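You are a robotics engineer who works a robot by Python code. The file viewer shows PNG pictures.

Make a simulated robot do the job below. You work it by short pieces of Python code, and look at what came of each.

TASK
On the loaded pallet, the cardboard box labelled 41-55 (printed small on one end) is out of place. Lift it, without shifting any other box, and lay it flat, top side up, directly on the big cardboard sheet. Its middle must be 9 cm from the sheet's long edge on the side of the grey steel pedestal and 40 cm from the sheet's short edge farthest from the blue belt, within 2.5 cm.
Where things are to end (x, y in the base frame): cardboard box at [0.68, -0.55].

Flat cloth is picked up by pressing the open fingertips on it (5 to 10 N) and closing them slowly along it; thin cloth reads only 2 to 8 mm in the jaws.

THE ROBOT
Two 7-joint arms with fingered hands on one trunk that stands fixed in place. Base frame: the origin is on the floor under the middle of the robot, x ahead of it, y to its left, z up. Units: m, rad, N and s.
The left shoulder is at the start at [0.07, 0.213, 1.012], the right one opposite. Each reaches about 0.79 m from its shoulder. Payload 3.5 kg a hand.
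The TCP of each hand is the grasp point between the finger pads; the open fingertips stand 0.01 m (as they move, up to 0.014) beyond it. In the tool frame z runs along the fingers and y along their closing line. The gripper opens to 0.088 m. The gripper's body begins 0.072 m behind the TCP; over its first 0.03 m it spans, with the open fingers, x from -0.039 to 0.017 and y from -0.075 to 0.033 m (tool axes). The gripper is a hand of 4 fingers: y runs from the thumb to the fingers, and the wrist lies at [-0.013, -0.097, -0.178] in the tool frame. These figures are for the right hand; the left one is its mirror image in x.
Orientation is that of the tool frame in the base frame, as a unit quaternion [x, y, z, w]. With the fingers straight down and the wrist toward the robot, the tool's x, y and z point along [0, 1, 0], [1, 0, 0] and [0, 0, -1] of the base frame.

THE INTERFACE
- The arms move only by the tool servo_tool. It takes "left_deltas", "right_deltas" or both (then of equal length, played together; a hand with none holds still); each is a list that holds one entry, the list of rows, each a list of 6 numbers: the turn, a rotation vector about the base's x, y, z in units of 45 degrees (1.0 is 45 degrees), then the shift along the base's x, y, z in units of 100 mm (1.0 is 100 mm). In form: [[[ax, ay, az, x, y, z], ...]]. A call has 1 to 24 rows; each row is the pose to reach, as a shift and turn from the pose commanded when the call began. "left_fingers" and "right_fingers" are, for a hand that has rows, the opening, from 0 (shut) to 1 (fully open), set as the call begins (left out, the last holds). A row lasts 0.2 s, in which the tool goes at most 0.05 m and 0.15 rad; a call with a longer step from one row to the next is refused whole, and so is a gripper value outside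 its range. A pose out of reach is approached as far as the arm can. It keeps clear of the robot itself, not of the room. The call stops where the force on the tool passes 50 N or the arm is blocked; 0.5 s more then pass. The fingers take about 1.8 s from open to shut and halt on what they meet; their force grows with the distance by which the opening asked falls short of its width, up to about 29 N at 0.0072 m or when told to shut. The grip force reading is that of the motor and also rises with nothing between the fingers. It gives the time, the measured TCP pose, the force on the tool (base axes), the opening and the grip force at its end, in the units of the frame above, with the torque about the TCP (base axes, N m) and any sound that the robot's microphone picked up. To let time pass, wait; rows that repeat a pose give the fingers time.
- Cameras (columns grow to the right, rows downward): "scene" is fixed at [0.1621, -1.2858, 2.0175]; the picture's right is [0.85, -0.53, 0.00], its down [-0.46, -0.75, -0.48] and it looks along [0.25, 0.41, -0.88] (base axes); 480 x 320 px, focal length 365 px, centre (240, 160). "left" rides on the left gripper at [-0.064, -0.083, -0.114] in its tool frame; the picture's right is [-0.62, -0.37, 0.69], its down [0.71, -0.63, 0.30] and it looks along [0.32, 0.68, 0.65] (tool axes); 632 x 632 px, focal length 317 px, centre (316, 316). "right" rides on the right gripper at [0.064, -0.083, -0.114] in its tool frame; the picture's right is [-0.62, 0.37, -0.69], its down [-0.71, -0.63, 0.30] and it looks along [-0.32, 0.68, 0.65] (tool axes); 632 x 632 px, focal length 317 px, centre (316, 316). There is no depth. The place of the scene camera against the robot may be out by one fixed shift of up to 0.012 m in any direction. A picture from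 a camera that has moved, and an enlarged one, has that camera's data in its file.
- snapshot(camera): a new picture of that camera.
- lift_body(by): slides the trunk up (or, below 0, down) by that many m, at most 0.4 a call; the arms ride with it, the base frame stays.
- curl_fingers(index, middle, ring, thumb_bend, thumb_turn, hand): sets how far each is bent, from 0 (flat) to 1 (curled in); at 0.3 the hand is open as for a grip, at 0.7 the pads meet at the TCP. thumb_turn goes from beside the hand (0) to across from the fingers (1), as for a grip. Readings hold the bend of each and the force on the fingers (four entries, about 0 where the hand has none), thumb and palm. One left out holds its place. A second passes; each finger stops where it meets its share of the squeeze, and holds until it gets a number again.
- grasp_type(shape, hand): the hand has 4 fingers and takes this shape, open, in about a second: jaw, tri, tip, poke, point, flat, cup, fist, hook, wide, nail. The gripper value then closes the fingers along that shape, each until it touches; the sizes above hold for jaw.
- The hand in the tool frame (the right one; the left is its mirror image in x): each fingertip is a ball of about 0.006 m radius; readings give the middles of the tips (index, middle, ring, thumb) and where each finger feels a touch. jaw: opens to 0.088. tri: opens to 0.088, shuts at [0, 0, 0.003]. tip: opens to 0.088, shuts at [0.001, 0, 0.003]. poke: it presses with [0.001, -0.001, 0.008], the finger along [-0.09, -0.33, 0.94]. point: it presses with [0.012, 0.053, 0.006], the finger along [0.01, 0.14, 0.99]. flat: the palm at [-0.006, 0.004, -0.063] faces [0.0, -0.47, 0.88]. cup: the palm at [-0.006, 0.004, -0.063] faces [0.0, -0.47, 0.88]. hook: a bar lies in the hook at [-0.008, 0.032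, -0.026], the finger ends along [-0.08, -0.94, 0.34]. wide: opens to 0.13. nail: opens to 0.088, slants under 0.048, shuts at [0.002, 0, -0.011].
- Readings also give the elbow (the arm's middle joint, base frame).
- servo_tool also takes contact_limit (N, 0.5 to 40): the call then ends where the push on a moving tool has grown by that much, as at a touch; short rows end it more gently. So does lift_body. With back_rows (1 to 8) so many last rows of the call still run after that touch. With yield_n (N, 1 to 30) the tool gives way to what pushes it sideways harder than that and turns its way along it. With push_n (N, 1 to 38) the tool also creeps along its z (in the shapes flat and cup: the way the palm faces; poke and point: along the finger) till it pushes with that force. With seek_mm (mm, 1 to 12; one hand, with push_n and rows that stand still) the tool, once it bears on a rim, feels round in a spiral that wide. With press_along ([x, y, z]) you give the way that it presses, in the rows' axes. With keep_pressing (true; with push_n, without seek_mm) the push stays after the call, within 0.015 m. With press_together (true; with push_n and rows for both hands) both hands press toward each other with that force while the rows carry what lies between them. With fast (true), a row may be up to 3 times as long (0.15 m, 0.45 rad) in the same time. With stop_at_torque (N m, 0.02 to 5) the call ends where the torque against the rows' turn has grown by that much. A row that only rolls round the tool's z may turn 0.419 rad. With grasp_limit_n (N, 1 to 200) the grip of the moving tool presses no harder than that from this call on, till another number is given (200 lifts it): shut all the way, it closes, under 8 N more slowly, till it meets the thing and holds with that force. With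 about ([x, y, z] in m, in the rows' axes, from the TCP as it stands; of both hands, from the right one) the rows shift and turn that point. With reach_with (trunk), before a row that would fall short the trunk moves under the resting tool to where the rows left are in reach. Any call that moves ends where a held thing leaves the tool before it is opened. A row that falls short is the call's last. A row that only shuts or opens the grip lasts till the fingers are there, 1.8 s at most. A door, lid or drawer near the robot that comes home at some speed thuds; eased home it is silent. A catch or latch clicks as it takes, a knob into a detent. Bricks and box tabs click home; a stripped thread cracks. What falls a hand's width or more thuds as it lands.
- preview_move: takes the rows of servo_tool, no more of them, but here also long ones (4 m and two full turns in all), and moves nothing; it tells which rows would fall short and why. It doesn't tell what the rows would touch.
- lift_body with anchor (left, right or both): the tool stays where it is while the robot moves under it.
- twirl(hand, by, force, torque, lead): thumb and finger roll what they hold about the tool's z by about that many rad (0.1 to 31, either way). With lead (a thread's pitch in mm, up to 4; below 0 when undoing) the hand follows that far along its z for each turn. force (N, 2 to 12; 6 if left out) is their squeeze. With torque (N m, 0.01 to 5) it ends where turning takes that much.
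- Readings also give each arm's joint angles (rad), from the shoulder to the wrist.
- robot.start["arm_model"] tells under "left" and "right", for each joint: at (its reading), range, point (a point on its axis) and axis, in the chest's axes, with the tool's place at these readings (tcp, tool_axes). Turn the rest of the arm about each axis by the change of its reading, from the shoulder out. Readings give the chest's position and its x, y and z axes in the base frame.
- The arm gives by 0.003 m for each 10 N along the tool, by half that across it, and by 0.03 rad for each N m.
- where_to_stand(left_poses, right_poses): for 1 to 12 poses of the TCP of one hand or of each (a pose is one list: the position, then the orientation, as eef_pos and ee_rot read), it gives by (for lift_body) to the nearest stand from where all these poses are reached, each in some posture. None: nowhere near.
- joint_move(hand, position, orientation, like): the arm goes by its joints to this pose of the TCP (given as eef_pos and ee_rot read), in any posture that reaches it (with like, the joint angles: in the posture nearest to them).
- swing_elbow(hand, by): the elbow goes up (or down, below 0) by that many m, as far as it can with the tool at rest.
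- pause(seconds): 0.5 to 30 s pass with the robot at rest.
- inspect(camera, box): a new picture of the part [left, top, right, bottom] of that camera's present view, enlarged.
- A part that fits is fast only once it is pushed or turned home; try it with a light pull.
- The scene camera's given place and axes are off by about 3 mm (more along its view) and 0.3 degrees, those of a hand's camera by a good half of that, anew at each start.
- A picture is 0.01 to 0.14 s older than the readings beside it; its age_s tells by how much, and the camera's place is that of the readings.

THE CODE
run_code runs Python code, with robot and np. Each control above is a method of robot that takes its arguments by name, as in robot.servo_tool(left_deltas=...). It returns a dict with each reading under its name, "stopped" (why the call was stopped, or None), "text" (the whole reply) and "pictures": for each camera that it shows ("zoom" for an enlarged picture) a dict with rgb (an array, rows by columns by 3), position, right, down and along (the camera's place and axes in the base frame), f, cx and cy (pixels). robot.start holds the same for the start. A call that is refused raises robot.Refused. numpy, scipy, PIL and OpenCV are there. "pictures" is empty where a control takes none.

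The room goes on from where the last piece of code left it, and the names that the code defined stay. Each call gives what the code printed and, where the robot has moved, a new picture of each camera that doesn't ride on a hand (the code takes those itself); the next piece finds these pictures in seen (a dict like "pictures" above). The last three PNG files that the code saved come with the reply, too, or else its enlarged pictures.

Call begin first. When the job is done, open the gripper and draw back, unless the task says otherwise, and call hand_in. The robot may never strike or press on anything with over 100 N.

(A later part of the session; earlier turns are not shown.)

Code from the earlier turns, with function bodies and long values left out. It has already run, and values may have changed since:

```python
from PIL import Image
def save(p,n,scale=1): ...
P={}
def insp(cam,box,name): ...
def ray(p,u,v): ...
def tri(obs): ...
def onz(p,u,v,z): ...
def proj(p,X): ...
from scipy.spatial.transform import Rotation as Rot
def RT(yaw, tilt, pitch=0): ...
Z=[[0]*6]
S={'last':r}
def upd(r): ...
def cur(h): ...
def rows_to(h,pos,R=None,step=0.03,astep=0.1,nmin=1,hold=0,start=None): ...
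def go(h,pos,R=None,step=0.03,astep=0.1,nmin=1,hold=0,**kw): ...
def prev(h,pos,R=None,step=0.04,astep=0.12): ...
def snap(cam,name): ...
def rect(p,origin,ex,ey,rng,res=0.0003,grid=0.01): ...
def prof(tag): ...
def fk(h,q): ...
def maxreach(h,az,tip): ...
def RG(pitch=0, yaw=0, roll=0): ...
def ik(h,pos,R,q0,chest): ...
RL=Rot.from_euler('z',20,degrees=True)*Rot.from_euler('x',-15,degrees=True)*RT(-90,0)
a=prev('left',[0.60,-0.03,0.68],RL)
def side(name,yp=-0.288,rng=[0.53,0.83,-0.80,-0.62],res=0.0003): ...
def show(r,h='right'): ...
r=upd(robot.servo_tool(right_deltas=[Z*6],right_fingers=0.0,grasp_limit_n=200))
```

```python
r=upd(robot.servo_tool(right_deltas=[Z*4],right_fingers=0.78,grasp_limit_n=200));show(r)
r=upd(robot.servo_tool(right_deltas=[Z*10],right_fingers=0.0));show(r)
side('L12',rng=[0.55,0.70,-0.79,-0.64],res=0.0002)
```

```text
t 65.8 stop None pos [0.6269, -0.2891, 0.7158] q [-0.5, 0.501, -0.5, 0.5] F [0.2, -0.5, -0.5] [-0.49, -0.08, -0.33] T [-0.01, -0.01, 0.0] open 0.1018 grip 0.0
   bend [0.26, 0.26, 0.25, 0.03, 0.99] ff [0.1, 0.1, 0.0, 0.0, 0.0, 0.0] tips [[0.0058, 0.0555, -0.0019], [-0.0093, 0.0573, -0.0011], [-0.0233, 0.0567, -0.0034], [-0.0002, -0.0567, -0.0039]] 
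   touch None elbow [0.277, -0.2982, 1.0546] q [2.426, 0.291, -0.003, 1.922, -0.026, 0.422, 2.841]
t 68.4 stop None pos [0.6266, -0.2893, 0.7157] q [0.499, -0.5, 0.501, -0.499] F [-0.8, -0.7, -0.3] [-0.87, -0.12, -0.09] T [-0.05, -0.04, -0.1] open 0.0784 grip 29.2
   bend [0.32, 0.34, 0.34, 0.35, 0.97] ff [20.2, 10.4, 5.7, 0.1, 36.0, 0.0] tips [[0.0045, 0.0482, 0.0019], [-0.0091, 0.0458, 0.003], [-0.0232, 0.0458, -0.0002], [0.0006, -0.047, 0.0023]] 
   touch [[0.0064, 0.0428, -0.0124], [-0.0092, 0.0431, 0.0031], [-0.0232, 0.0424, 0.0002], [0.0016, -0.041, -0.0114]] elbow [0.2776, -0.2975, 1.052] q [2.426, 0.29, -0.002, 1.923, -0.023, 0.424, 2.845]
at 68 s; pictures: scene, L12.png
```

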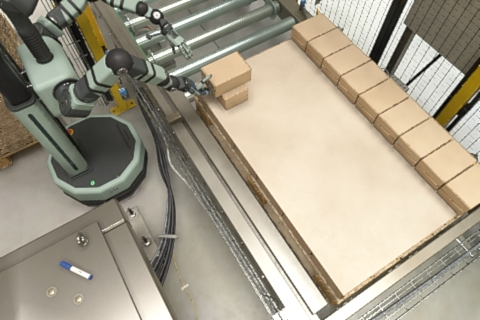

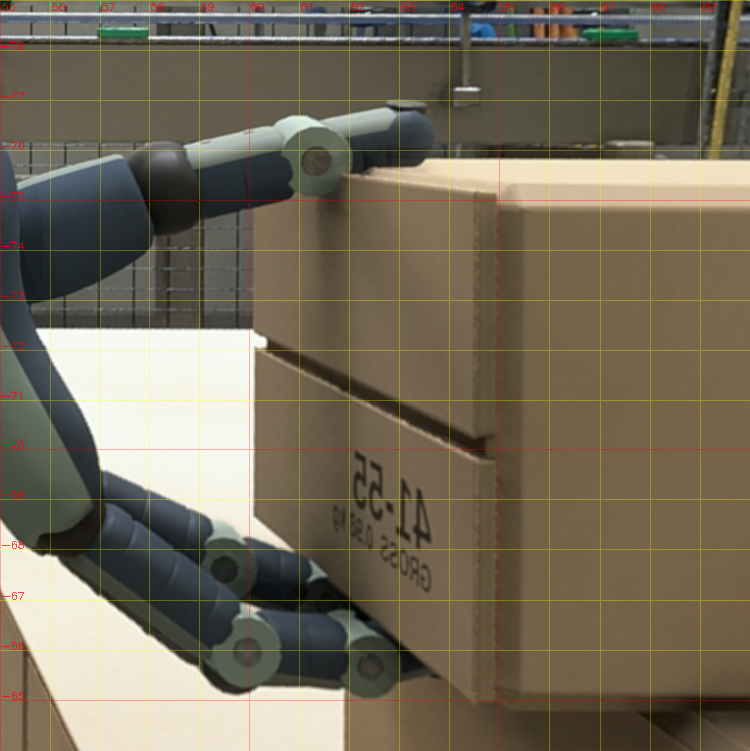

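```python
for k in range(3):
    rows=[[0,-0.5/45*i/3,0,0,0,0.04*i/3] for i in (1,2,3)]
    r=upd(robot.servo_tool(right_deltas=[rows+[rows[-1]]*2]));show(r)
    if r['stopped']:break
side('L13',rng=[0.55,0.85,-0.80,-0.63],res=0.0003)
```

```text
t 69.5 stop None pos [0.6277, -0.2897, 0.7171] q [-0.498, 0.503, -0.501, 0.498] F [-0.2, -0.9, -5.9] [-0.21, 0.22, -5.89] T [-0.06, 0.33, -0.04] open 0.082 grip 29.0
   bend [0.32, 0.33, 0.33, 0.36, 0.98] ff [23.1, 11.4, 5.9, 0.1, 33.1, 0.1] tips [[0.0055, 0.0485, 0.0013], [-0.0091, 0.0458, 0.003], [-0.0231, 0.047, -0.0001], [0.0001, -0.046, 0.0023]] 
   touch [[0.0062, 0.0424, -0.0119], [-0.0094, 0.0429, 0.003], [-0.0235, 0.0429, -0.0007], [0.0001, -0.0413, -0.0106]] elbow [0.2728, -0.2967, 1.0601] q [2.436, 0.291, -0.002, 1.927, -0.017, 0.419, 2.847]
t 70.8 stop None pos [0.6282, -0.2893, 0.7201] q [-0.499, 0.502, -0.501, 0.498] F [-0.7, -0.4, -8.2] [0.11, -0.06, -8.13] T [-0.04, 0.67, -0.01] open 0.0825 grip 29.2
   bend [0.31, 0.33, 0.33, 0.35, 0.98] ff [24.1, 11.5, 6.4, 0.1, 30.7, 0.0] tips [[0.0055, 0.0485, 0.0013], [-0.0083, 0.0474, 0.0034], [-0.0231, 0.047, -0.0001], [0.0001, -0.046, 0.0023]] 
   touch [[0.0058, 0.043, -0.0123], [-0.0091, 0.0437, 0.0024], [-0.0228, 0.0442, -0.0006], [0.0002, -0.0395, -0.0099]] elbow [0.2734, -0.2964, 1.06] q [2.447, 0.288, 0.0, 1.929, -0.01, 0.408, 2.85]
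t 72.1 stop None pos [0.6289, -0.289, 0.7251] q [-0.499, 0.498, -0.502, 0.502] F [0.2, -0.1, -8.0] [0.02, 0.2, -7.93] T [-0.05, 0.61, -0.03] open 0.0827 grip 29.1
   bend [0.32, 0.33, 0.33, 0.3, 0.98] ff [20.0, 11.7, 6.1, 0.0, 26.6, 0.0] tips [[0.0055, 0.0485, 0.0013], [-0.0083, 0.0474, 0.0034], [-0.0231, 0.047, -0.0001], [-0.0015, -0.046, 0.0022]] 
   touch [[0.0055, 0.0431, -0.0116], [-0.0099, 0.0442, 0.0047], [-0.0237, 0.0443, 0.0005], [-0.0005, -0.0413, -0.0059]] elbow [0.2714, -0.2972, 1.064] q [2.457, 0.293, -0.003, 1.932, -0.019, 0.41, 2.838]
at 72 s; pictures: scene, L13.png
```

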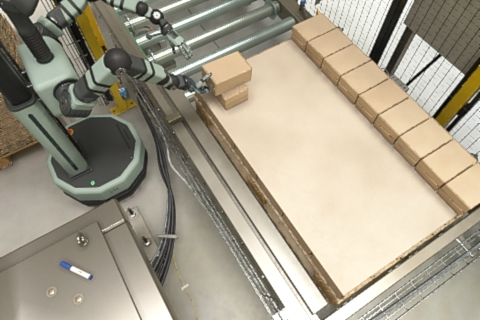

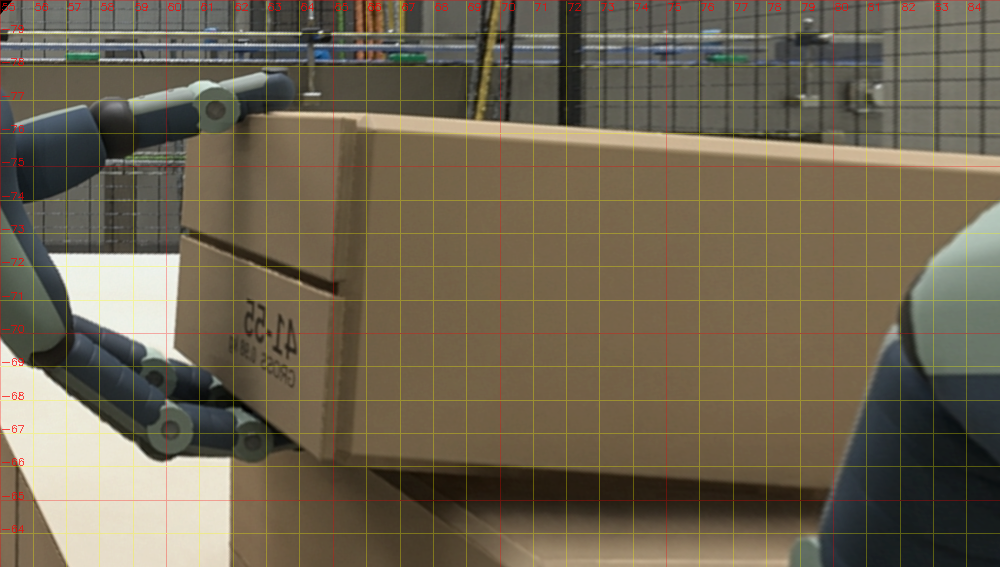

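```python
go('right',[0.628,-0.289,0.7165],RG(),nmin=5,hold=2)
r=upd(robot.servo_tool(right_deltas=[Z*4],right_fingers=0.8));show(r)
side('L14',rng=[0.55,0.85,-0.80,-0.63],res=0.0003)
```

```text
t 73.8 stop None pos [0.6265, -0.2881, 0.7178] q [-0.495, 0.496, -0.504, 0.506] F [-0.8, -0.3, -4.2] [-1.07, -0.33, -3.55] T [0.02, 0.05, -0.05] open 0.0803 grip 29.2
   bend [0.32, 0.35, 0.35, 0.3, 0.98] ff [17.9, 9.8, 4.7, 0.0, 27.8, 0.0] tips [[0.0046, 0.0487, 0.0031], [-0.0089, 0.0455, 0.0044], [-0.0225, 0.0448, 0.0003], [-0.0004, -0.0484, 0.0024]] 
   touch [[0.0055, 0.0406, -0.0105], [-0.0095, 0.041, 0.0042], [-0.0227, 0.0416, 0.0005], [0.0002, -0.0428, -0.0068]] elbow [0.2749, -0.301, 1.0563] q [2.428, 0.302, -0.002, 1.934, -0.033, 0.452, 2.827]
t 76.0 stop None pos [0.6269, -0.2883, 0.7191] q [-0.494, 0.495, -0.505, 0.506] F [0.7, -0.4, 0.4] [-0.06, -0.11, -1.66] T [-0.03, -0.02, 0.01] open 0.1051 grip 0.0
   bend [0.25, 0.24, 0.23, 0.0, 1.0] ff [0.0, 0.1, 0.0, 0.0, 0.0, 0.1] tips [[0.0045, 0.0572, -0.0025], [-0.0092, 0.0575, -0.0007], [-0.0228, 0.0587, -0.0048], [-0.0005, -0.0574, -0.0026]] 
   touch None elbow [0.2744, -0.3022, 1.057] q [2.429, 0.302, -0.002, 1.932, -0.033, 0.449, 2.826]
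at 76 s; pictures: scene, L14.png
```

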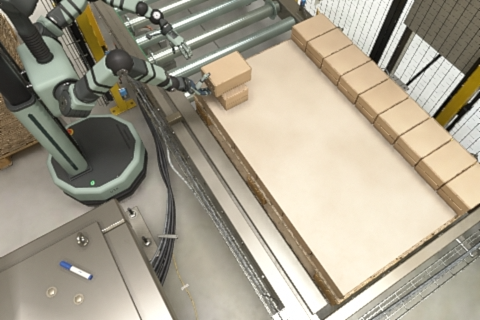

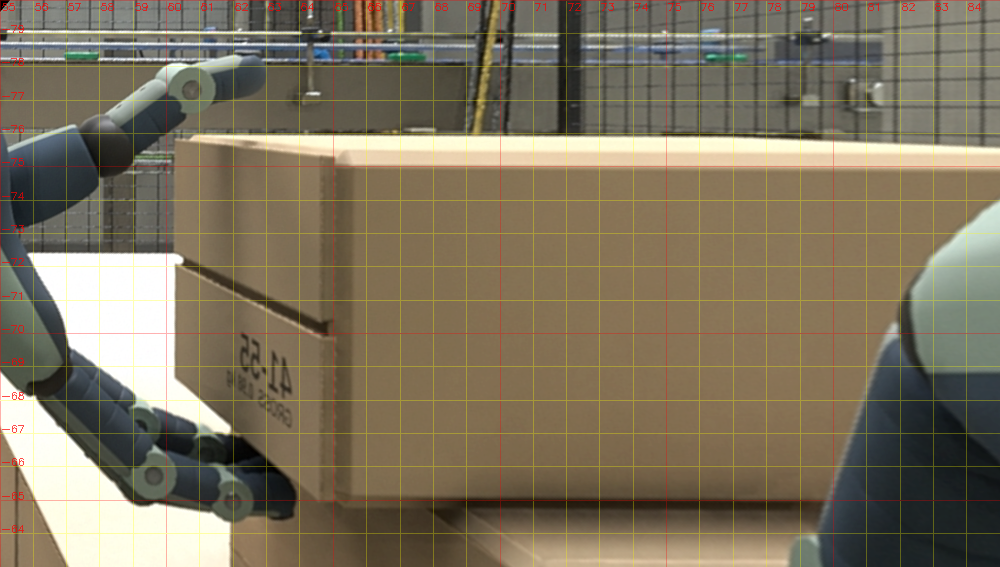

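```python
go('right',[0.57,-0.288,0.7155],RG(),step=0.015,hold=2)
go('right',[0.57,-0.288,0.7155],RG(),hold=2)
ims=[]
def prof(tag,xo=0.0):
    p=robot.snapshot(camera='left')['pictures']['left']
    pr,Rr=cur('right');M=Rr.as_matrix()
    b=proj(p,pr-0.03*M[:,2]); box=[max(0,int(b[0]-90)),max(0,int(b[1]-90)),int(b[0]+90),int(b[1]+90)]
    p=robot.inspect(camera='left',box=box)['pictures']['zoom']
    im=rect(p,pr+xo*M[:,0],M[:,2],M[:,1],[-0.08,0.02,-0.08,0.08],res=0.0003); ims.append(im); print(tag,S['last']['right_opening'],S['last']['right_bend'],S['last']['right_fingertips'])
for g in [0.9,0.85,0.6,0.5,0.4,0.3]:
    upd(robot.servo_tool(right_deltas=[Z*3],right_fingers=g)); prof(g)
Image.fromarray(np.vstack([np.hstack(ims[:3]),np.hstack(ims[3:])])).save('a.png')
```

```text
t 77.4 stop None pos [0.5688, -0.2883, 0.7155] q [0.499, -0.499, 0.502, -0.501] F [-0.8, 0.3, -0.3] [0.12, -0.41, -0.02] T [-0.04, 0.0, 0.01] open 0.1051 grip 0.1
   bend [0.25, 0.24, 0.23, 0.0, 1.0] ff [0.0, 0.0, 0.1, 0.0, 0.0, 0.1] tips [[0.0045, 0.0572, -0.0025], [-0.0092, 0.0575, -0.0007], [-0.0228, 0.0587, -0.0048], [0.0001, -0.059, -0.003]] 
   touch None elbow [0.2504, -0.3134, 1.0708] q [2.534, 0.346, -0.049, 2.162, -0.045, 0.564, 2.77]
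t 78.1 stop None pos [0.5693, -0.2878, 0.7159] q [-0.5, 0.502, -0.498, 0.5] F [-0.3, 0.1, 0.5] [0.18, -0.36, -0.35] T [0.03, 0.0, 0.02] open 0.1051 grip 0.0
   bend [0.25, 0.24, 0.23, 0.0, 1.0] ff [0.0, 0.0, 0.0, 0.0, 0.0, 0.0] tips [[0.0045, 0.0572, -0.0025], [-0.0092, 0.0575, -0.0007], [-0.0228, 0.0587, -0.0048], [0.0001, -0.059, -0.003]] 
   touch None elbow [0.2508, -0.3138, 1.0746] q [2.536, 0.344, -0.047, 2.155, -0.042, 0.546, 2.777]
0.9 0.1166 [0.2, 0.2, 0.18, 0.0, 1.0] [[0.0056, 0.064, -0.0073], [-0.0087, 0.0643, -0.006], [-0.0232, 0.0649, -0.0087], [0.0002, -0.0636, -0.0069]]
0.85 0.1106 [0.22, 0.23, 0.21, 0.0, 1.0] [[0.0044, 0.0615, -0.0039], [-0.0095, 0.0621, -0.004], [-0.0227, 0.0621, -0.0064], [0.0002, -0.0608, -0.0051]]
0.6 0.0779 [0.34, 0.34, 0.35, 0.35, 0.98] [[0.0049, 0.0447, 0.0041], [-0.0087, 0.0445, 0.0031], [-0.0229, 0.0451, 0.0], [-0.0002, -0.0458, 0.0018]]
0.5 0.0645 [0.4, 0.41, 0.4, 0.41, 0.99] [[0.0049, 0.0386, 0.0028], [-0.0087, 0.0377, 0.0029], [-0.0235, 0.0385, -0.0001], [0.0008, -0.0391, 0.0027]]
0.4 0.0529 [0.46, 0.47, 0.46, 0.46, 0.99] [[0.0047, 0.0326, 0.0023], [-0.0085, 0.032, 0.003], [-0.0234, 0.0327, -0.0004], [-0.0002, -0.0314, 0.0026]]
0.3 0.0381 [0.53, 0.53, 0.52, 0.53, 1.0] [[0.0053, 0.0245, 0.0032], [-0.0097, 0.0242, 0.0036], [-0.0236, 0.0264, 0.0003], [-0.0002, -0.0253, 0.0026]]
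at 86 s; pictures: scene, a.png
```

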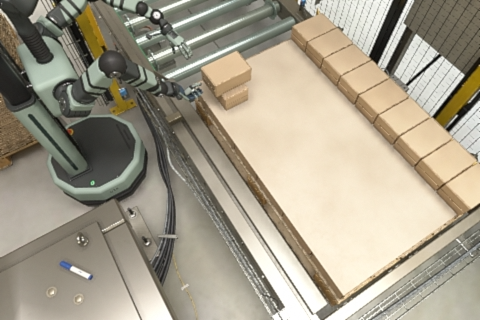

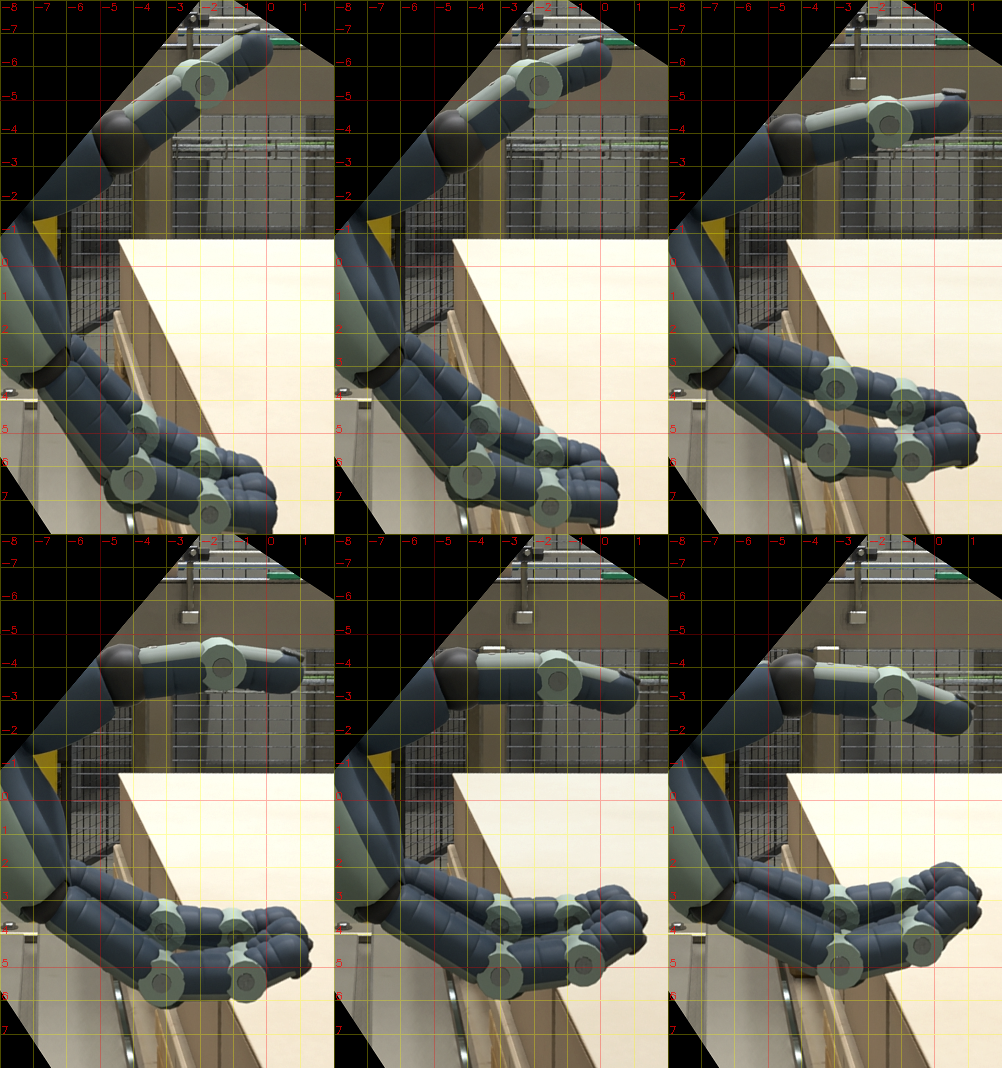

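```python
upd(robot.servo_tool(right_deltas=[Z*3],right_fingers=1.0))
go('right',[0.60,-0.288,0.725],RG(10),step=0.015,astep=0.06,hold=2)
r=go('right',[0.631,-0.288,0.725],RG(10),step=0.005,hold=2,contact_limit=2)
side('L15',rng=[0.55,0.70,-0.80,-0.63],res=0.0002)
```

```text
t 90.1 stop None pos [0.6028, -0.2881, 0.7252] q [0.455, -0.454, 0.542, -0.541] F [0.6, 0.6, -0.4] [0.06, 0.12, 0.14] T [0.0, 0.01, 0.0] open 0.1299 grip 0.0
   bend [0.13, 0.15, 0.12, 0.0, 1.0] ff [0.0, 0.1, 0.1, 0.0, 0.0, 0.0] tips [[0.0047, 0.0715, -0.013], [-0.0081, 0.0705, -0.0105], [-0.0231, 0.0709, -0.0137], [-0.0002, -0.0704, -0.0126]] 
   touch None elbow [0.2751, -0.3186, 1.0481] q [2.426, 0.363, -0.033, 2.073, -0.159, 0.73, 2.688]
t 92.0 stop None pos [0.631, -0.2886, 0.7239] q [0.455, -0.454, 0.542, -0.541] F [-0.1, -0.4, -0.1] [-0.1, 0.13, -0.09] T [0.02, -0.01, -0.02] open 0.1299 grip 0.2
   bend [0.13, 0.15, 0.12, 0.0, 1.0] ff [0.1, 0.0, 0.1, 0.0, 0.1, 0.0] tips [[0.0047, 0.0715, -0.013], [-0.0081, 0.0705, -0.0105], [-0.0231, 0.0709, -0.0137], [-0.0002, -0.0704, -0.0126]] 
   touch None elbow [0.2814, -0.3154, 1.0427] q [2.374, 0.349, 0.005, 1.953, -0.12, 0.66, 2.728]
at 92 s; pictures: scene, L15.png
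```

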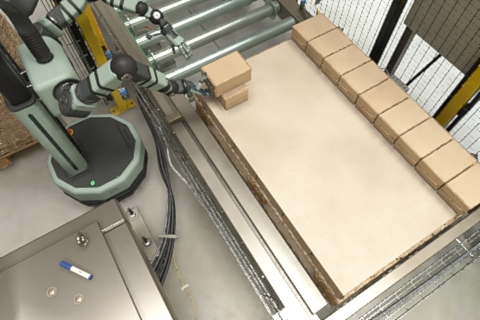

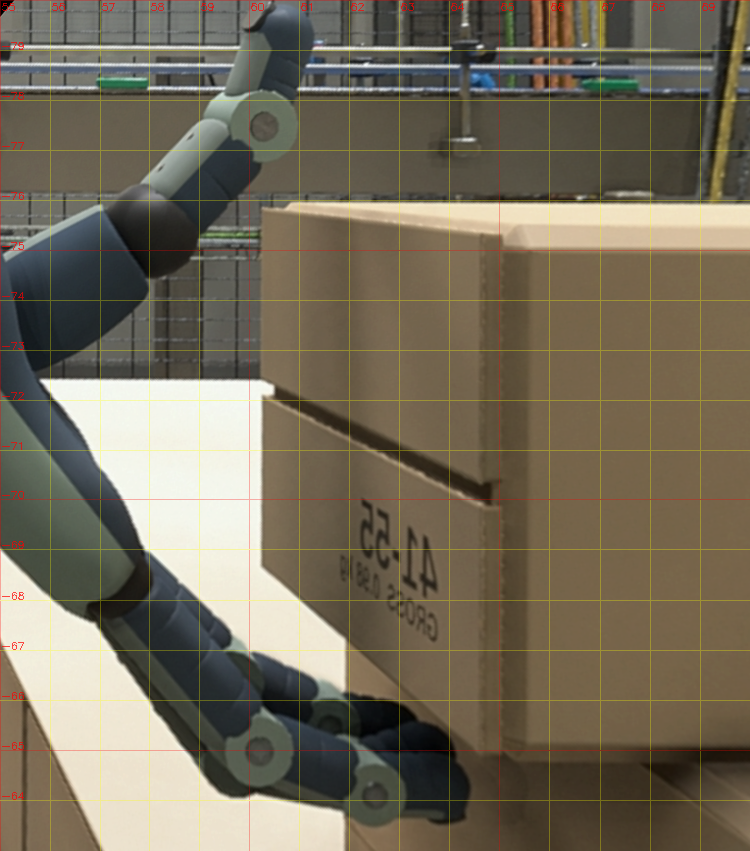

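```python
r=go('right',[0.633,-0.288,0.725],RG(10),hold=2)
r=upd(robot.servo_tool(right_deltas=[Z*14],right_fingers=0.0));show(r)
side('L16',rng=[0.55,0.70,-0.80,-0.63],res=0.0002)
```

```text
t 92.7 stop None pos [0.6319, -0.2885, 0.7266] q [0.455, -0.454, 0.542, -0.541] F [0.1, 1.0, 0.5] [0.38, -0.34, 0.16] T [-0.01, -0.02, 0.0] open 0.1299 grip 0.1
   bend [0.13, 0.15, 0.12, 0.0, 1.0] ff [0.0, 0.0, 0.0, 0.0, 0.0, 0.0] tips [[0.0047, 0.0715, -0.013], [-0.0081, 0.0705, -0.0105], [-0.0231, 0.0709, -0.0137], [-0.0002, -0.0704, -0.0126]] 
   touch None elbow [0.28, -0.3114, 1.0416] q [2.375, 0.347, 0.009, 1.948, -0.115, 0.654, 2.733]
t 100.7 stop None pos [0.6319, -0.2885, 0.7265] q [0.456, -0.454, 0.542, -0.541] F [0.0, -0.8, 0.2] [-0.08, -0.02, -0.77] T [0.03, 0.01, 0.02] open 0.1008 grip 0.0
   bend [0.21, 0.25, 0.24, 0.33, 0.99] ff [0.1, 0.1, 0.2, 0.0, 0.1, 0.0] tips [[0.0058, 0.0635, -0.006], [-0.0094, 0.0577, -0.0025], [-0.0231, 0.0574, -0.0036], [-0.0003, -0.0465, 0.0013]] 
   touch None elbow [0.28, -0.3114, 1.0416] q [2.375, 0.347, 0.009, 1.948, -0.115, 0.656, 2.733]
at 101 s; pictures: scene, L16.png
```

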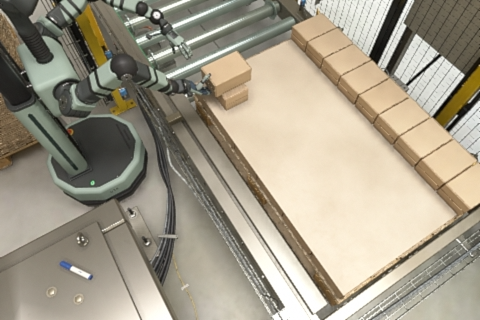

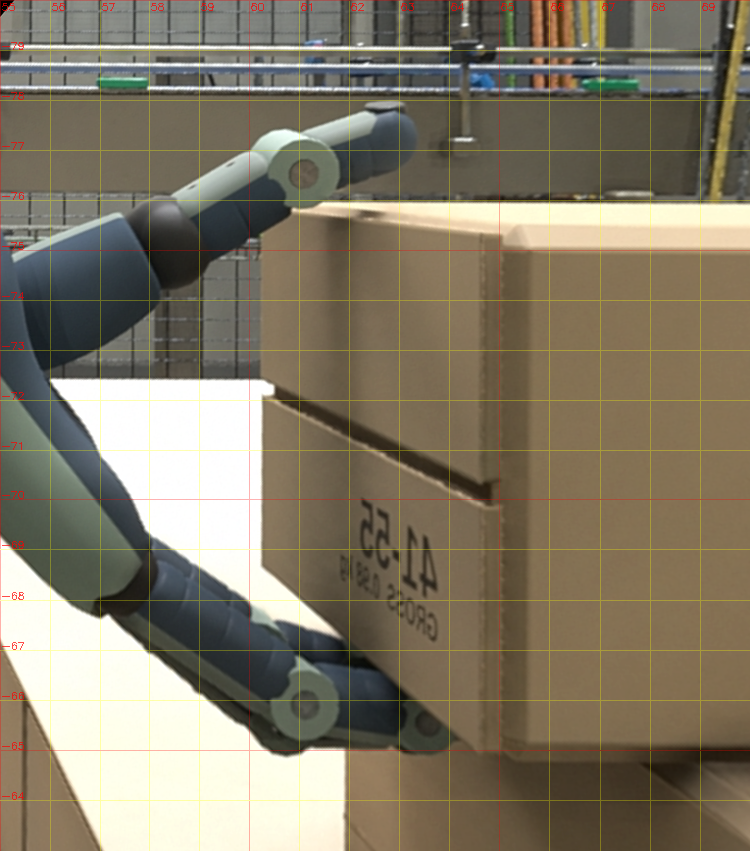

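```python
r=upd(robot.pause(seconds=1));show(r)
r=upd(robot.curl_fingers(thumb_bend=0.40,hand='right'));show(r)
side('L17',rng=[0.55,0.70,-0.80,-0.63],res=0.0002)
```

```text
t 103.8 stop None pos [0.6319, -0.2885, 0.7265] q [0.456, -0.454, 0.542, -0.541] F [-0.4, -0.1, -0.7] [-0.36, 0.06, -0.29] T [-0.03, 0.01, -0.01] open 0.1007 grip 0.1
   bend [0.21, 0.25, 0.24, 0.33, 0.98] ff [0.0, 0.2, 0.4, 0.0, 0.0, 0.0] tips [[0.0058, 0.0635, -0.006], [-0.0094, 0.0577, -0.0025], [-0.0231, 0.0574, -0.0036], [-0.0003, -0.0465, 0.0013]] 
   touch None elbow [0.28, -0.3114, 1.0416] q [2.375, 0.347, 0.009, 1.948, -0.115, 0.656, 2.733]
t 104.6 stop None pos [0.6319, -0.2885, 0.7265] q [0.456, -0.454, 0.542, -0.541] F [-0.1, -0.5, -0.6] [-0.28, 0.43, -0.4] T [-0.03, 0.01, -0.02] open 0.088 grip 0.4
   bend [0.21, 0.25, 0.24, 0.33, 0.98] ff [0.0, 0.1, 0.4, 0.0, 0.0, 0.1] tips [[0.0058, 0.0635, -0.006], [-0.0094, 0.0577, -0.0025], [-0.0231, 0.0574, -0.0036], [0.0024, -0.0398, 0.0016]] 
   touch None elbow [0.28, -0.3114, 1.0416] q [2.375, 0.347, 0.009, 1.948, -0.115, 0.656, 2.733]
at 105 s; pictures: scene, L17.png
```

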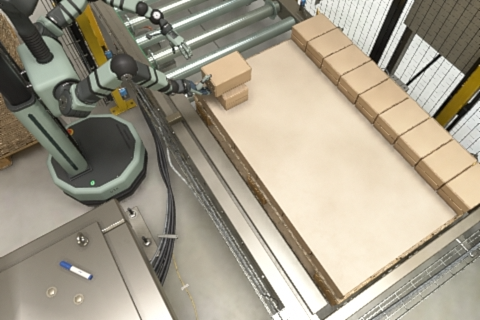

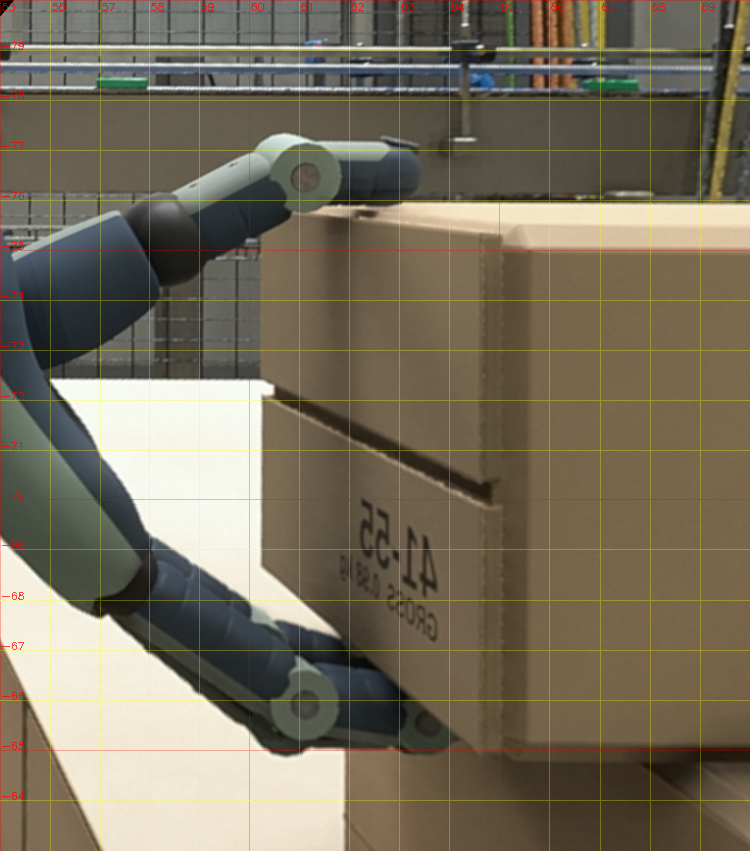

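```python
r=upd(robot.servo_tool(right_deltas=[[[0,0,0,0,0,0.01],[0,0,0,0,0,0.02],[0,0,0,0,0,0.02],[0,0,0,0,0,0.02]]]));show(r)
r=upd(robot.curl_fingers(thumb_bend=0.7,hand='right'));show(r)
r=upd(robot.pause(seconds=1));show(r)
side('L18',rng=[0.55,0.70,-0.80,-0.63],res=0.0002)
```

```text
t 105.5 stop None pos [0.6321, -0.2883, 0.7272] q [0.456, -0.454, 0.542, -0.54] F [0.5, -0.9, -2.3] [0.7, -0.31, -2.43] T [-0.05, -0.05, 0.01] open 0.0883 grip 1.5
   bend [0.2, 0.24, 0.23, 0.34, 0.98] ff [0.2, 0.8, 1.5, 0.1, 0.1, 0.0] tips [[0.0058, 0.0635, -0.006], [-0.009, 0.0585, -0.0023], [-0.024, 0.0593, -0.0044], [0.0024, -0.0398, 0.0016]] 
   touch [None, [-0.0088, 0.0541, -0.0015], [-0.0242, 0.0505, -0.0239], None] elbow [0.2829, -0.3118, 1.0448] q [2.382, 0.346, 0.009, 1.955, -0.11, 0.656, 2.735]
t 106.6 stop None pos [0.6305, -0.2887, 0.7309] q [0.449, -0.45, 0.547, -0.544] F [-2.2, -1.2, 5.5] [-0.79, -1.05, 1.15] T [0.03, -0.38, -0.11] open 0.0801 grip 17.0
   bend [0.18, 0.21, 0.2, 0.33, 1.0] ff [4.0, 3.6, 6.5, 0.1, 20.4, 0.0] tips [[0.0052, 0.066, -0.0085], [-0.0085, 0.0632, -0.003], [-0.0242, 0.0631, -0.0059], [0.0004, -0.0281, 0.0055]] 
   touch [[0.0053, 0.0548, -0.0246], [-0.0086, 0.0588, -0.0017], [-0.0241, 0.0553, -0.0248], [0.0009, -0.026, -0.0008]] elbow [0.2829, -0.3118, 1.0448] q [2.381, 0.347, 0.01, 1.955, -0.113, 0.674, 2.735]
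t 107.6 stop None pos [0.6333, -0.2881, 0.731] q [0.45, -0.453, 0.545, -0.544] F [0.0, -0.5, 8.0] [-1.59, -1.31, 7.46] T [0.01, -0.14, -0.02] open 0.0794 grip 21.3
   bend [0.17, 0.21, 0.19, 0.0, 1.0] ff [4.9, 3.9, 7.4, 0.1, 25.6, 0.1] tips [[0.0048, 0.0669, -0.0093], [-0.0106, 0.0636, -0.0037], [-0.0238, 0.0646, -0.0066], [-0.0011, -0.0273, 0.0051]] 
   touch [[0.006, 0.0563, -0.0238], [-0.0095, 0.0597, -0.0036], [-0.0252, 0.0553, -0.0243], [0.0003, -0.0259, -0.0082]] elbow [0.2829, -0.3118, 1.0448] q [2.384, 0.347, 0.012, 1.95, -0.11, 0.66, 2.74]
at 108 s; pictures: scene, L18.png
```

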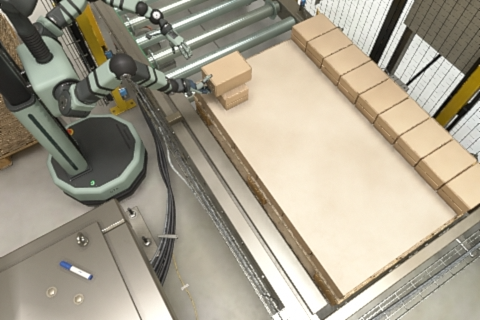

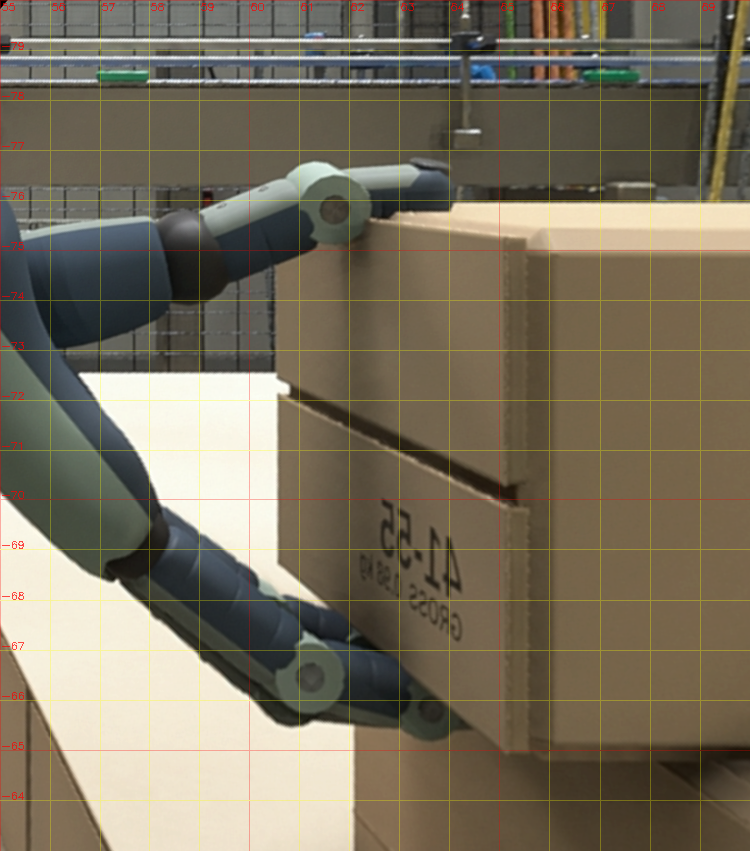

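```python
r=upd(robot.curl_fingers(index=0.7,middle=0.7,ring=0.7,hand='right'));show(r)
r=upd(robot.pause(seconds=1.5));show(r)
side('L19',rng=[0.55,0.70,-0.80,-0.63],res=0.0002)
```

```text
t 108.5 stop None pos [0.6323, -0.2875, 0.731] q [0.453, -0.454, 0.544, -0.542] F [-0.3, -0.3, 7.6] [-0.92, -0.4, 7.29] T [-0.05, 0.15, -0.05] open 0.0813 grip 27.3
   bend [0.15, 0.21, 0.19, 0.0, 1.0] ff [7.1, 6.2, 10.0, 0.1, 30.9, 0.0] tips [[0.005, 0.0676, -0.0084], [-0.0082, 0.0627, -0.0017], [-0.0237, 0.0628, -0.0067], [-0.0011, -0.0273, 0.0051]] 
   touch [[0.0067, 0.0563, -0.0224], [-0.0088, 0.0585, -0.0006], [-0.025, 0.0556, -0.0226], [0.0006, -0.0276, -0.0085]] elbow [0.2796, -0.3118, 1.0465] q [2.388, 0.346, 0.014, 1.95, -0.101, 0.648, 2.745]
t 110.0 stop None pos [0.6325, -0.2873, 0.7311] q [0.454, -0.455, 0.542, -0.541] F [-0.3, 0.0, 6.6] [-0.26, -0.09, 6.44] T [-0.07, 0.24, -0.05] open 0.0812 grip 26.7
   bend [0.15, 0.21, 0.19, 0.0, 1.0] ff [7.1, 6.5, 10.0, 0.0, 30.2, 0.1] tips [[0.005, 0.0676, -0.0084], [-0.0082, 0.0627, -0.0017], [-0.0237, 0.0628, -0.0067], [-0.0011, -0.0273, 0.0051]] 
   touch [[0.0054, 0.0564, -0.0225], [-0.0084, 0.0585, -0.0008], [-0.0257, 0.0562, -0.0218], [0.0007, -0.0275, -0.0082]] elbow [0.2796, -0.3118, 1.0465] q [2.388, 0.344, 0.014, 1.948, -0.099, 0.644, 2.747]
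at 110 s; pictures: scene, L19.png
```

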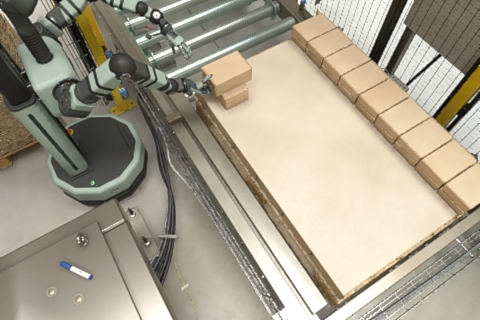

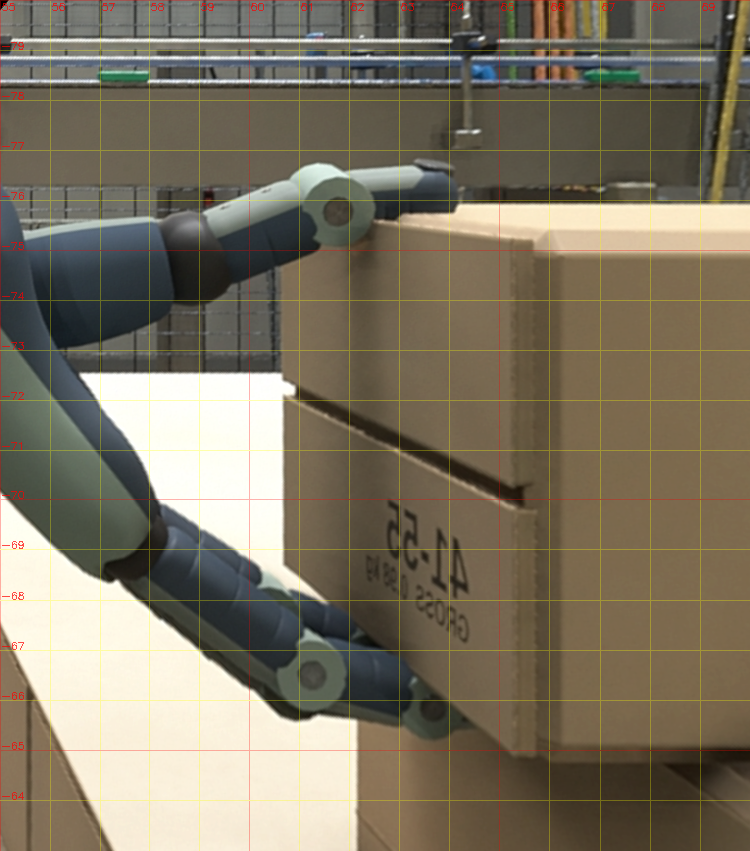

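```python
def brief(r):
    print('t',r['time'],r['stopped'],'pos',r['right_eef_pos'],'pitch %.1f'%np.degrees(np.arcsin(Rot.from_quat(r['right_ee_rot']).as_matrix()[2,2])),'F',r.get('right_mean force',r['right_wrist_force']),'T',r['right_ft_torque'],'ff',r['right_finger forces'],'\n    touch',r.get('right_touch'),'tips y',[t[1] for t in r['right_fingertips']])
for k in range(5):
    rows=[[0,-0.4/45*i/3,0,0,0,0.04*i/3] for i in (1,2,3)]
    r=upd(robot.servo_tool(right_deltas=[rows+[rows[-1]]*2]));brief(r)
    t=r.get('right_touch')
    if r['stopped'] or t[3] is None or t[3][2]>-0.003:break
side('L20',rng=[0.55,0.85,-0.81,-0.63],res=0.0003)
```

```text
t 111.3 None pos [0.6316, -0.2872, 0.732] pitch 10.1 F [0.68, 0.39, 2.16] T [-0.04, 0.27, -0.03] ff [7.6, 6.9, 10.8, 0.1, 28.1, 0.0] 
    touch [[0.0063, 0.0566, -0.0224], [-0.0085, 0.0605, -0.0013], [-0.0249, 0.0563, -0.0221], [-0.0011, -0.0263, -0.0066]] tips y [0.0676, 0.0627, 0.0628, -0.0273]
t 112.4 None pos [0.6316, -0.2895, 0.7333] pitch 10.1 F [0.67, 0.51, -4.81] T [-0.1, 0.15, -0.01] ff [9.6, 7.8, 12.6, 0.1, 25.3, 0.0] 
    touch [[0.0057, 0.0578, -0.0222], [-0.0097, 0.0609, -0.0022], [-0.0249, 0.0571, -0.0231], [-0.001, -0.0249, -0.0067]] tips y [0.0687, 0.0642, 0.0635, -0.0256]
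t 113.5 None pos [0.6319, -0.2874, 0.7379] pitch 10.4 F [0.97, 0.23, -7.34] T [-0.11, 0.46, 0.04] ff [11.1, 8.5, 13.6, 0.0, 25.4, 0.0] 
    touch [[0.006, 0.0587, -0.023], [-0.009, 0.0617, -0.0014], [-0.0238, 0.0574, -0.0229], [-0.0012, -0.0238, -0.0074]] tips y [0.0699, 0.0663, 0.0642, -0.0244]
t 114.6 None pos [0.6313, -0.2884, 0.741] pitch 10.2 F [0.3, 0.46, -9.0] T [-0.12, 0.71, 0.02] ff [12.1, 9.0, 14.4, 0.0, 25.6, 0.0] 
    touch [[0.0057, 0.0593, -0.024], [-0.0087, 0.0634, -0.0029], [-0.0244, 0.0575, -0.0238], [-0.0013, -0.0234, -0.0055]] tips y [0.0716, 0.0663, 0.0658, -0.0248]
t 116.0 None pos [0.633, -0.2885, 0.7458] pitch 11.4 F [0.06, -0.29, -9.39] T [-0.07, 0.83, 0.02] ff [13.0, 9.3, 14.5, 0.0, 25.6, 0.0] 
    touch [[0.0059, 0.0597, -0.024], [-0.0081, 0.0635, -0.0038], [-0.0252, 0.0593, -0.0248], [0.0005, -0.0226, -0.0055]] tips y [0.0712, 0.0666, 0.0663, -0.0237]
at 116 s; pictures: scene, L20.png
```

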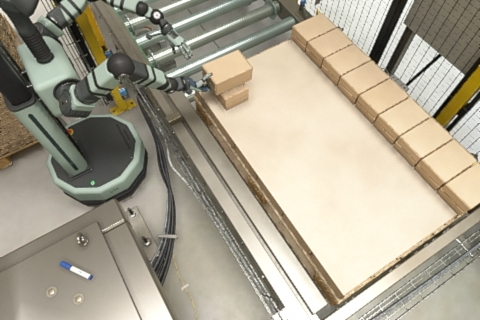

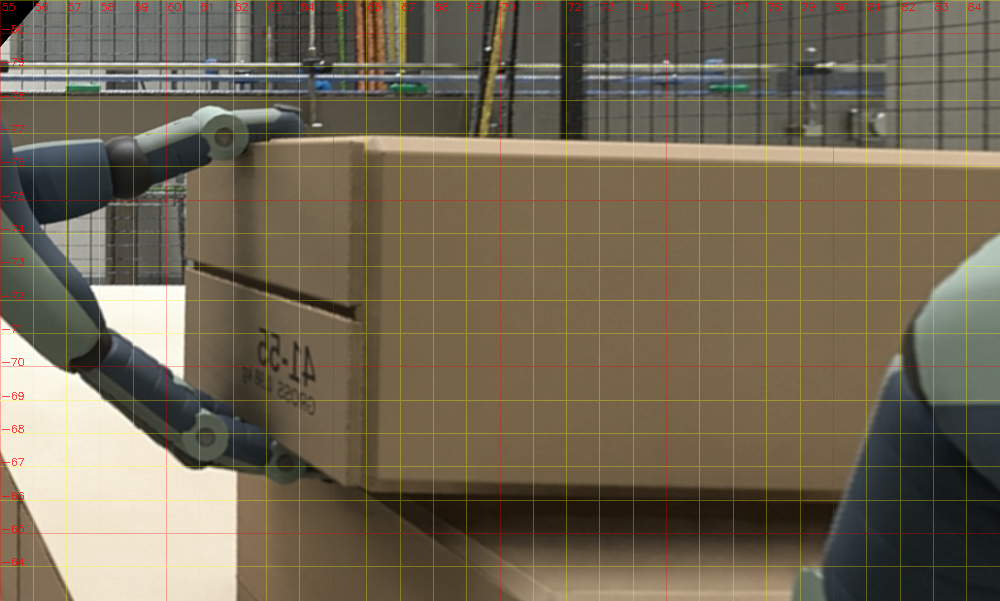

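```python
for k in range(3):
    r=upd(robot.pause(seconds=4));brief(r)
side('L21',rng=[0.55,0.85,-0.81,-0.63],res=0.0003)
```

```text
t 120.0 None pos [0.6327, -0.2885, 0.7461] pitch 11.8 F [-0.01, 0.0, -9.64] T [-0.05, 0.82, -0.02] ff [13.0, 9.3, 14.4, 0.1, 25.6, 0.0] 
    touch [[0.0058, 0.0591, -0.0238], [-0.0084, 0.0639, -0.0025], [-0.0248, 0.059, -0.0235], [0.0003, -0.0226, -0.0063]] tips y [0.0712, 0.0666, 0.0663, -0.0237]
t 124.0 None pos [0.6327, -0.2885, 0.7461] pitch 11.8 F [-0.02, 0.08, -9.6] T [-0.04, 0.84, 0.0] ff [13.0, 9.3, 14.4, 0.0, 25.6, 0.0] 
    touch [[0.0064, 0.0592, -0.0245], [-0.0091, 0.0638, -0.0027], [-0.0244, 0.0592, -0.0242], [-0.0003, -0.0235, -0.0064]] tips y [0.0712, 0.0666, 0.0663, -0.0237]
t 128.0 None pos [0.6327, -0.2885, 0.7461] pitch 11.8 F [0.09, 0.05, -9.54] T [-0.07, 0.83, 0.0] ff [12.9, 9.4, 14.4, 0.0, 25.6, 0.1] 
    touch [[0.0056, 0.059, -0.0237], [-0.0083, 0.0634, -0.0029], [-0.0254, 0.0582, -0.0243], [-0.0008, -0.0227, -0.0056]] tips y [0.0712, 0.0666, 0.0663, -0.0237]
at 128 s; pictures: scene, L21.png
```

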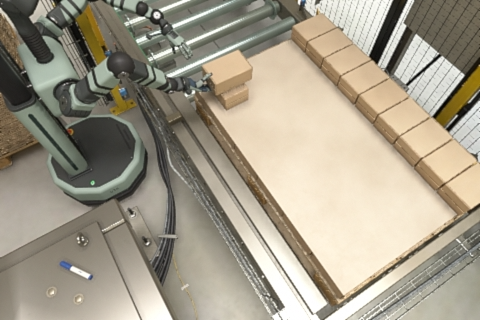

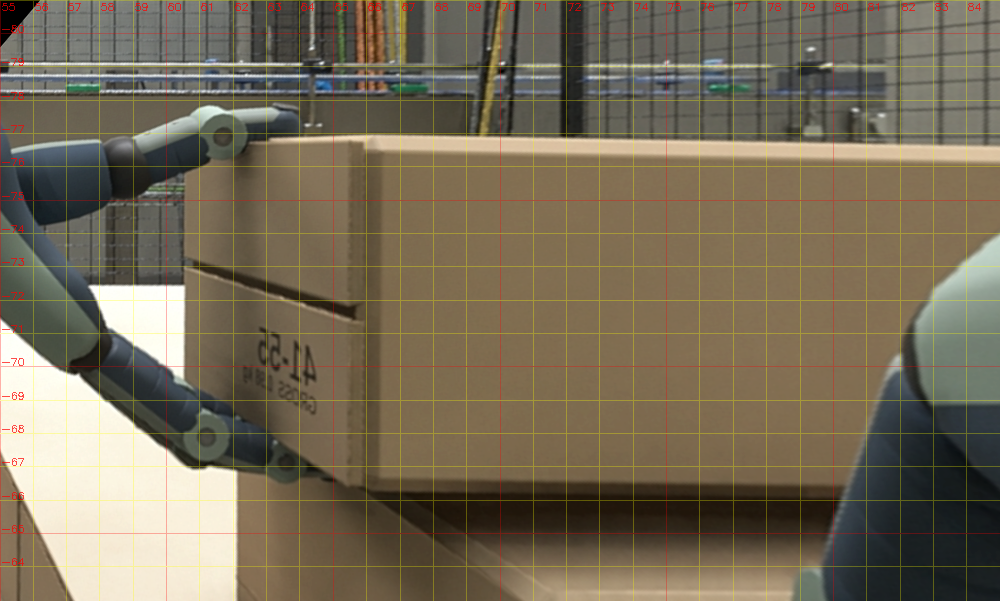

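```python
def smooth(dp,rv=(0,0,0),n=16,hold=2):
    rows=[]
    for i in range(1,n+1):
        s=0.5-0.5*np.cos(np.pi*i/n);rows.append([float(x) for x in list(np.array(rv)*s/45)+list(np.array(dp)*s*10)])
    return rows+[rows[-1]]*hold
r=upd(robot.servo_tool(right_deltas=[smooth([-0.025,0,0.012],[0,-2,0],n=10)]));brief(r)
rows=[[0,0,0,0,-0.27*i/6*10,0] for i in range(1,7)]+[[0,0,0,-0.047*10*i/4,-2.7,-0.11*10*i/4] for i in range(1,5)]
print(robot.preview_move(right_deltas=[rows])['text'])
side('L22',rng=[0.53,0.85,-0.82,-0.63],res=0.0003)
```

```text
t 131.3 None pos [0.6072, -0.2893, 0.7597] pitch 13.6 F [-0.17, 0.24, -9.8] T [-0.1, 0.88, 0.0] ff [13.0, 9.2, 14.4, 0.0, 25.7, 0.0] 
    touch [[0.0063, 0.0588, -0.0236], [-0.0092, 0.0636, -0.0034], [-0.0252, 0.0592, -0.0236], [0.0003, -0.0228, -0.0063]] tips y [0.0712, 0.0666, 0.0663, -0.0237]
every row is in reach
right fingertips at the last pose, as now bent (base frame): [[0.567, -0.563, 0.577], [0.572, -0.549, 0.584], [0.568, -0.534, 0.583], [0.559, -0.558, 0.673]]
at 131 s; pictures: scene, L22.png
```

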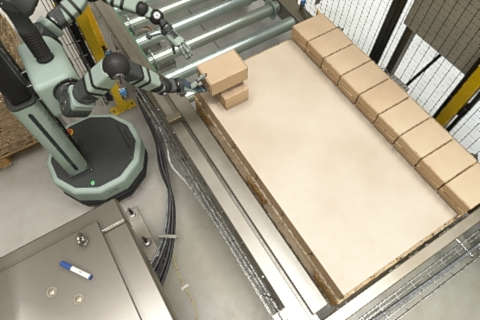

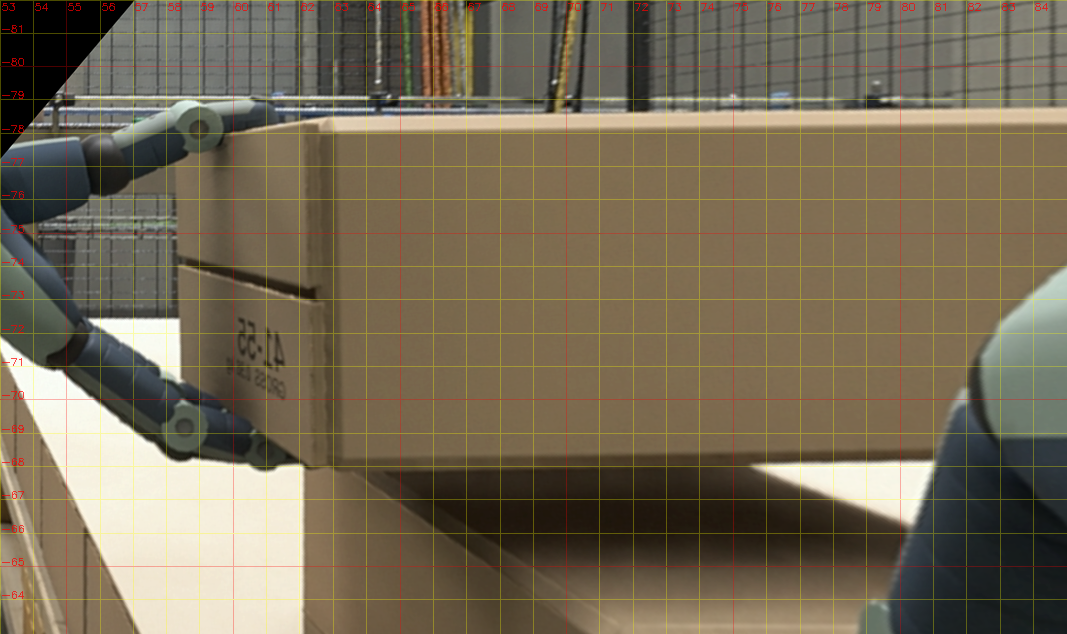

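```python
r=upd(robot.servo_tool(right_deltas=[smooth([-0.01,-0.27,0],n=23,hold=1)]));brief(r)
t=r.get('right_touch')
if not r['stopped'] and t and t[3] is not None:
    r=upd(robot.servo_tool(right_deltas=[smooth([-0.037,0,-0.085],n=16,hold=2)]));brief(r)
snap('right','R8');snap('left','L23')
```

```text
t 136.2 None pos [0.5962, -0.5575, 0.7602] pitch 13.8 F [0.2, 0.3, -9.5] T [-0.07, 0.84, -0.01] ff [13.3, 9.4, 14.0, 0.0, 25.4, 0.0] 
    touch [[0.0052, 0.0587, -0.0237], [-0.0091, 0.0643, -0.0027], [-0.0252, 0.059, -0.024], [-0.0003, -0.0227, -0.0059]] tips y [0.0722, 0.0666, 0.0663, -0.0237]
t 139.9 None pos [0.5606, -0.5589, 0.6747] pitch 13.8 F [0.56, -0.33, -9.71] T [-0.08, 0.84, -0.02] ff [13.2, 9.4, 14.0, 0.1, 25.5, 0.0] 
    touch [[0.0057, 0.059, -0.0247], [-0.0092, 0.0646, -0.003], [-0.0251, 0.0594, -0.0238], [-0.0002, -0.0218, -0.0047]] tips y [0.0722, 0.0666, 0.0663, -0.0237]
at 140 s; pictures: scene, R8.png, L23.png
```

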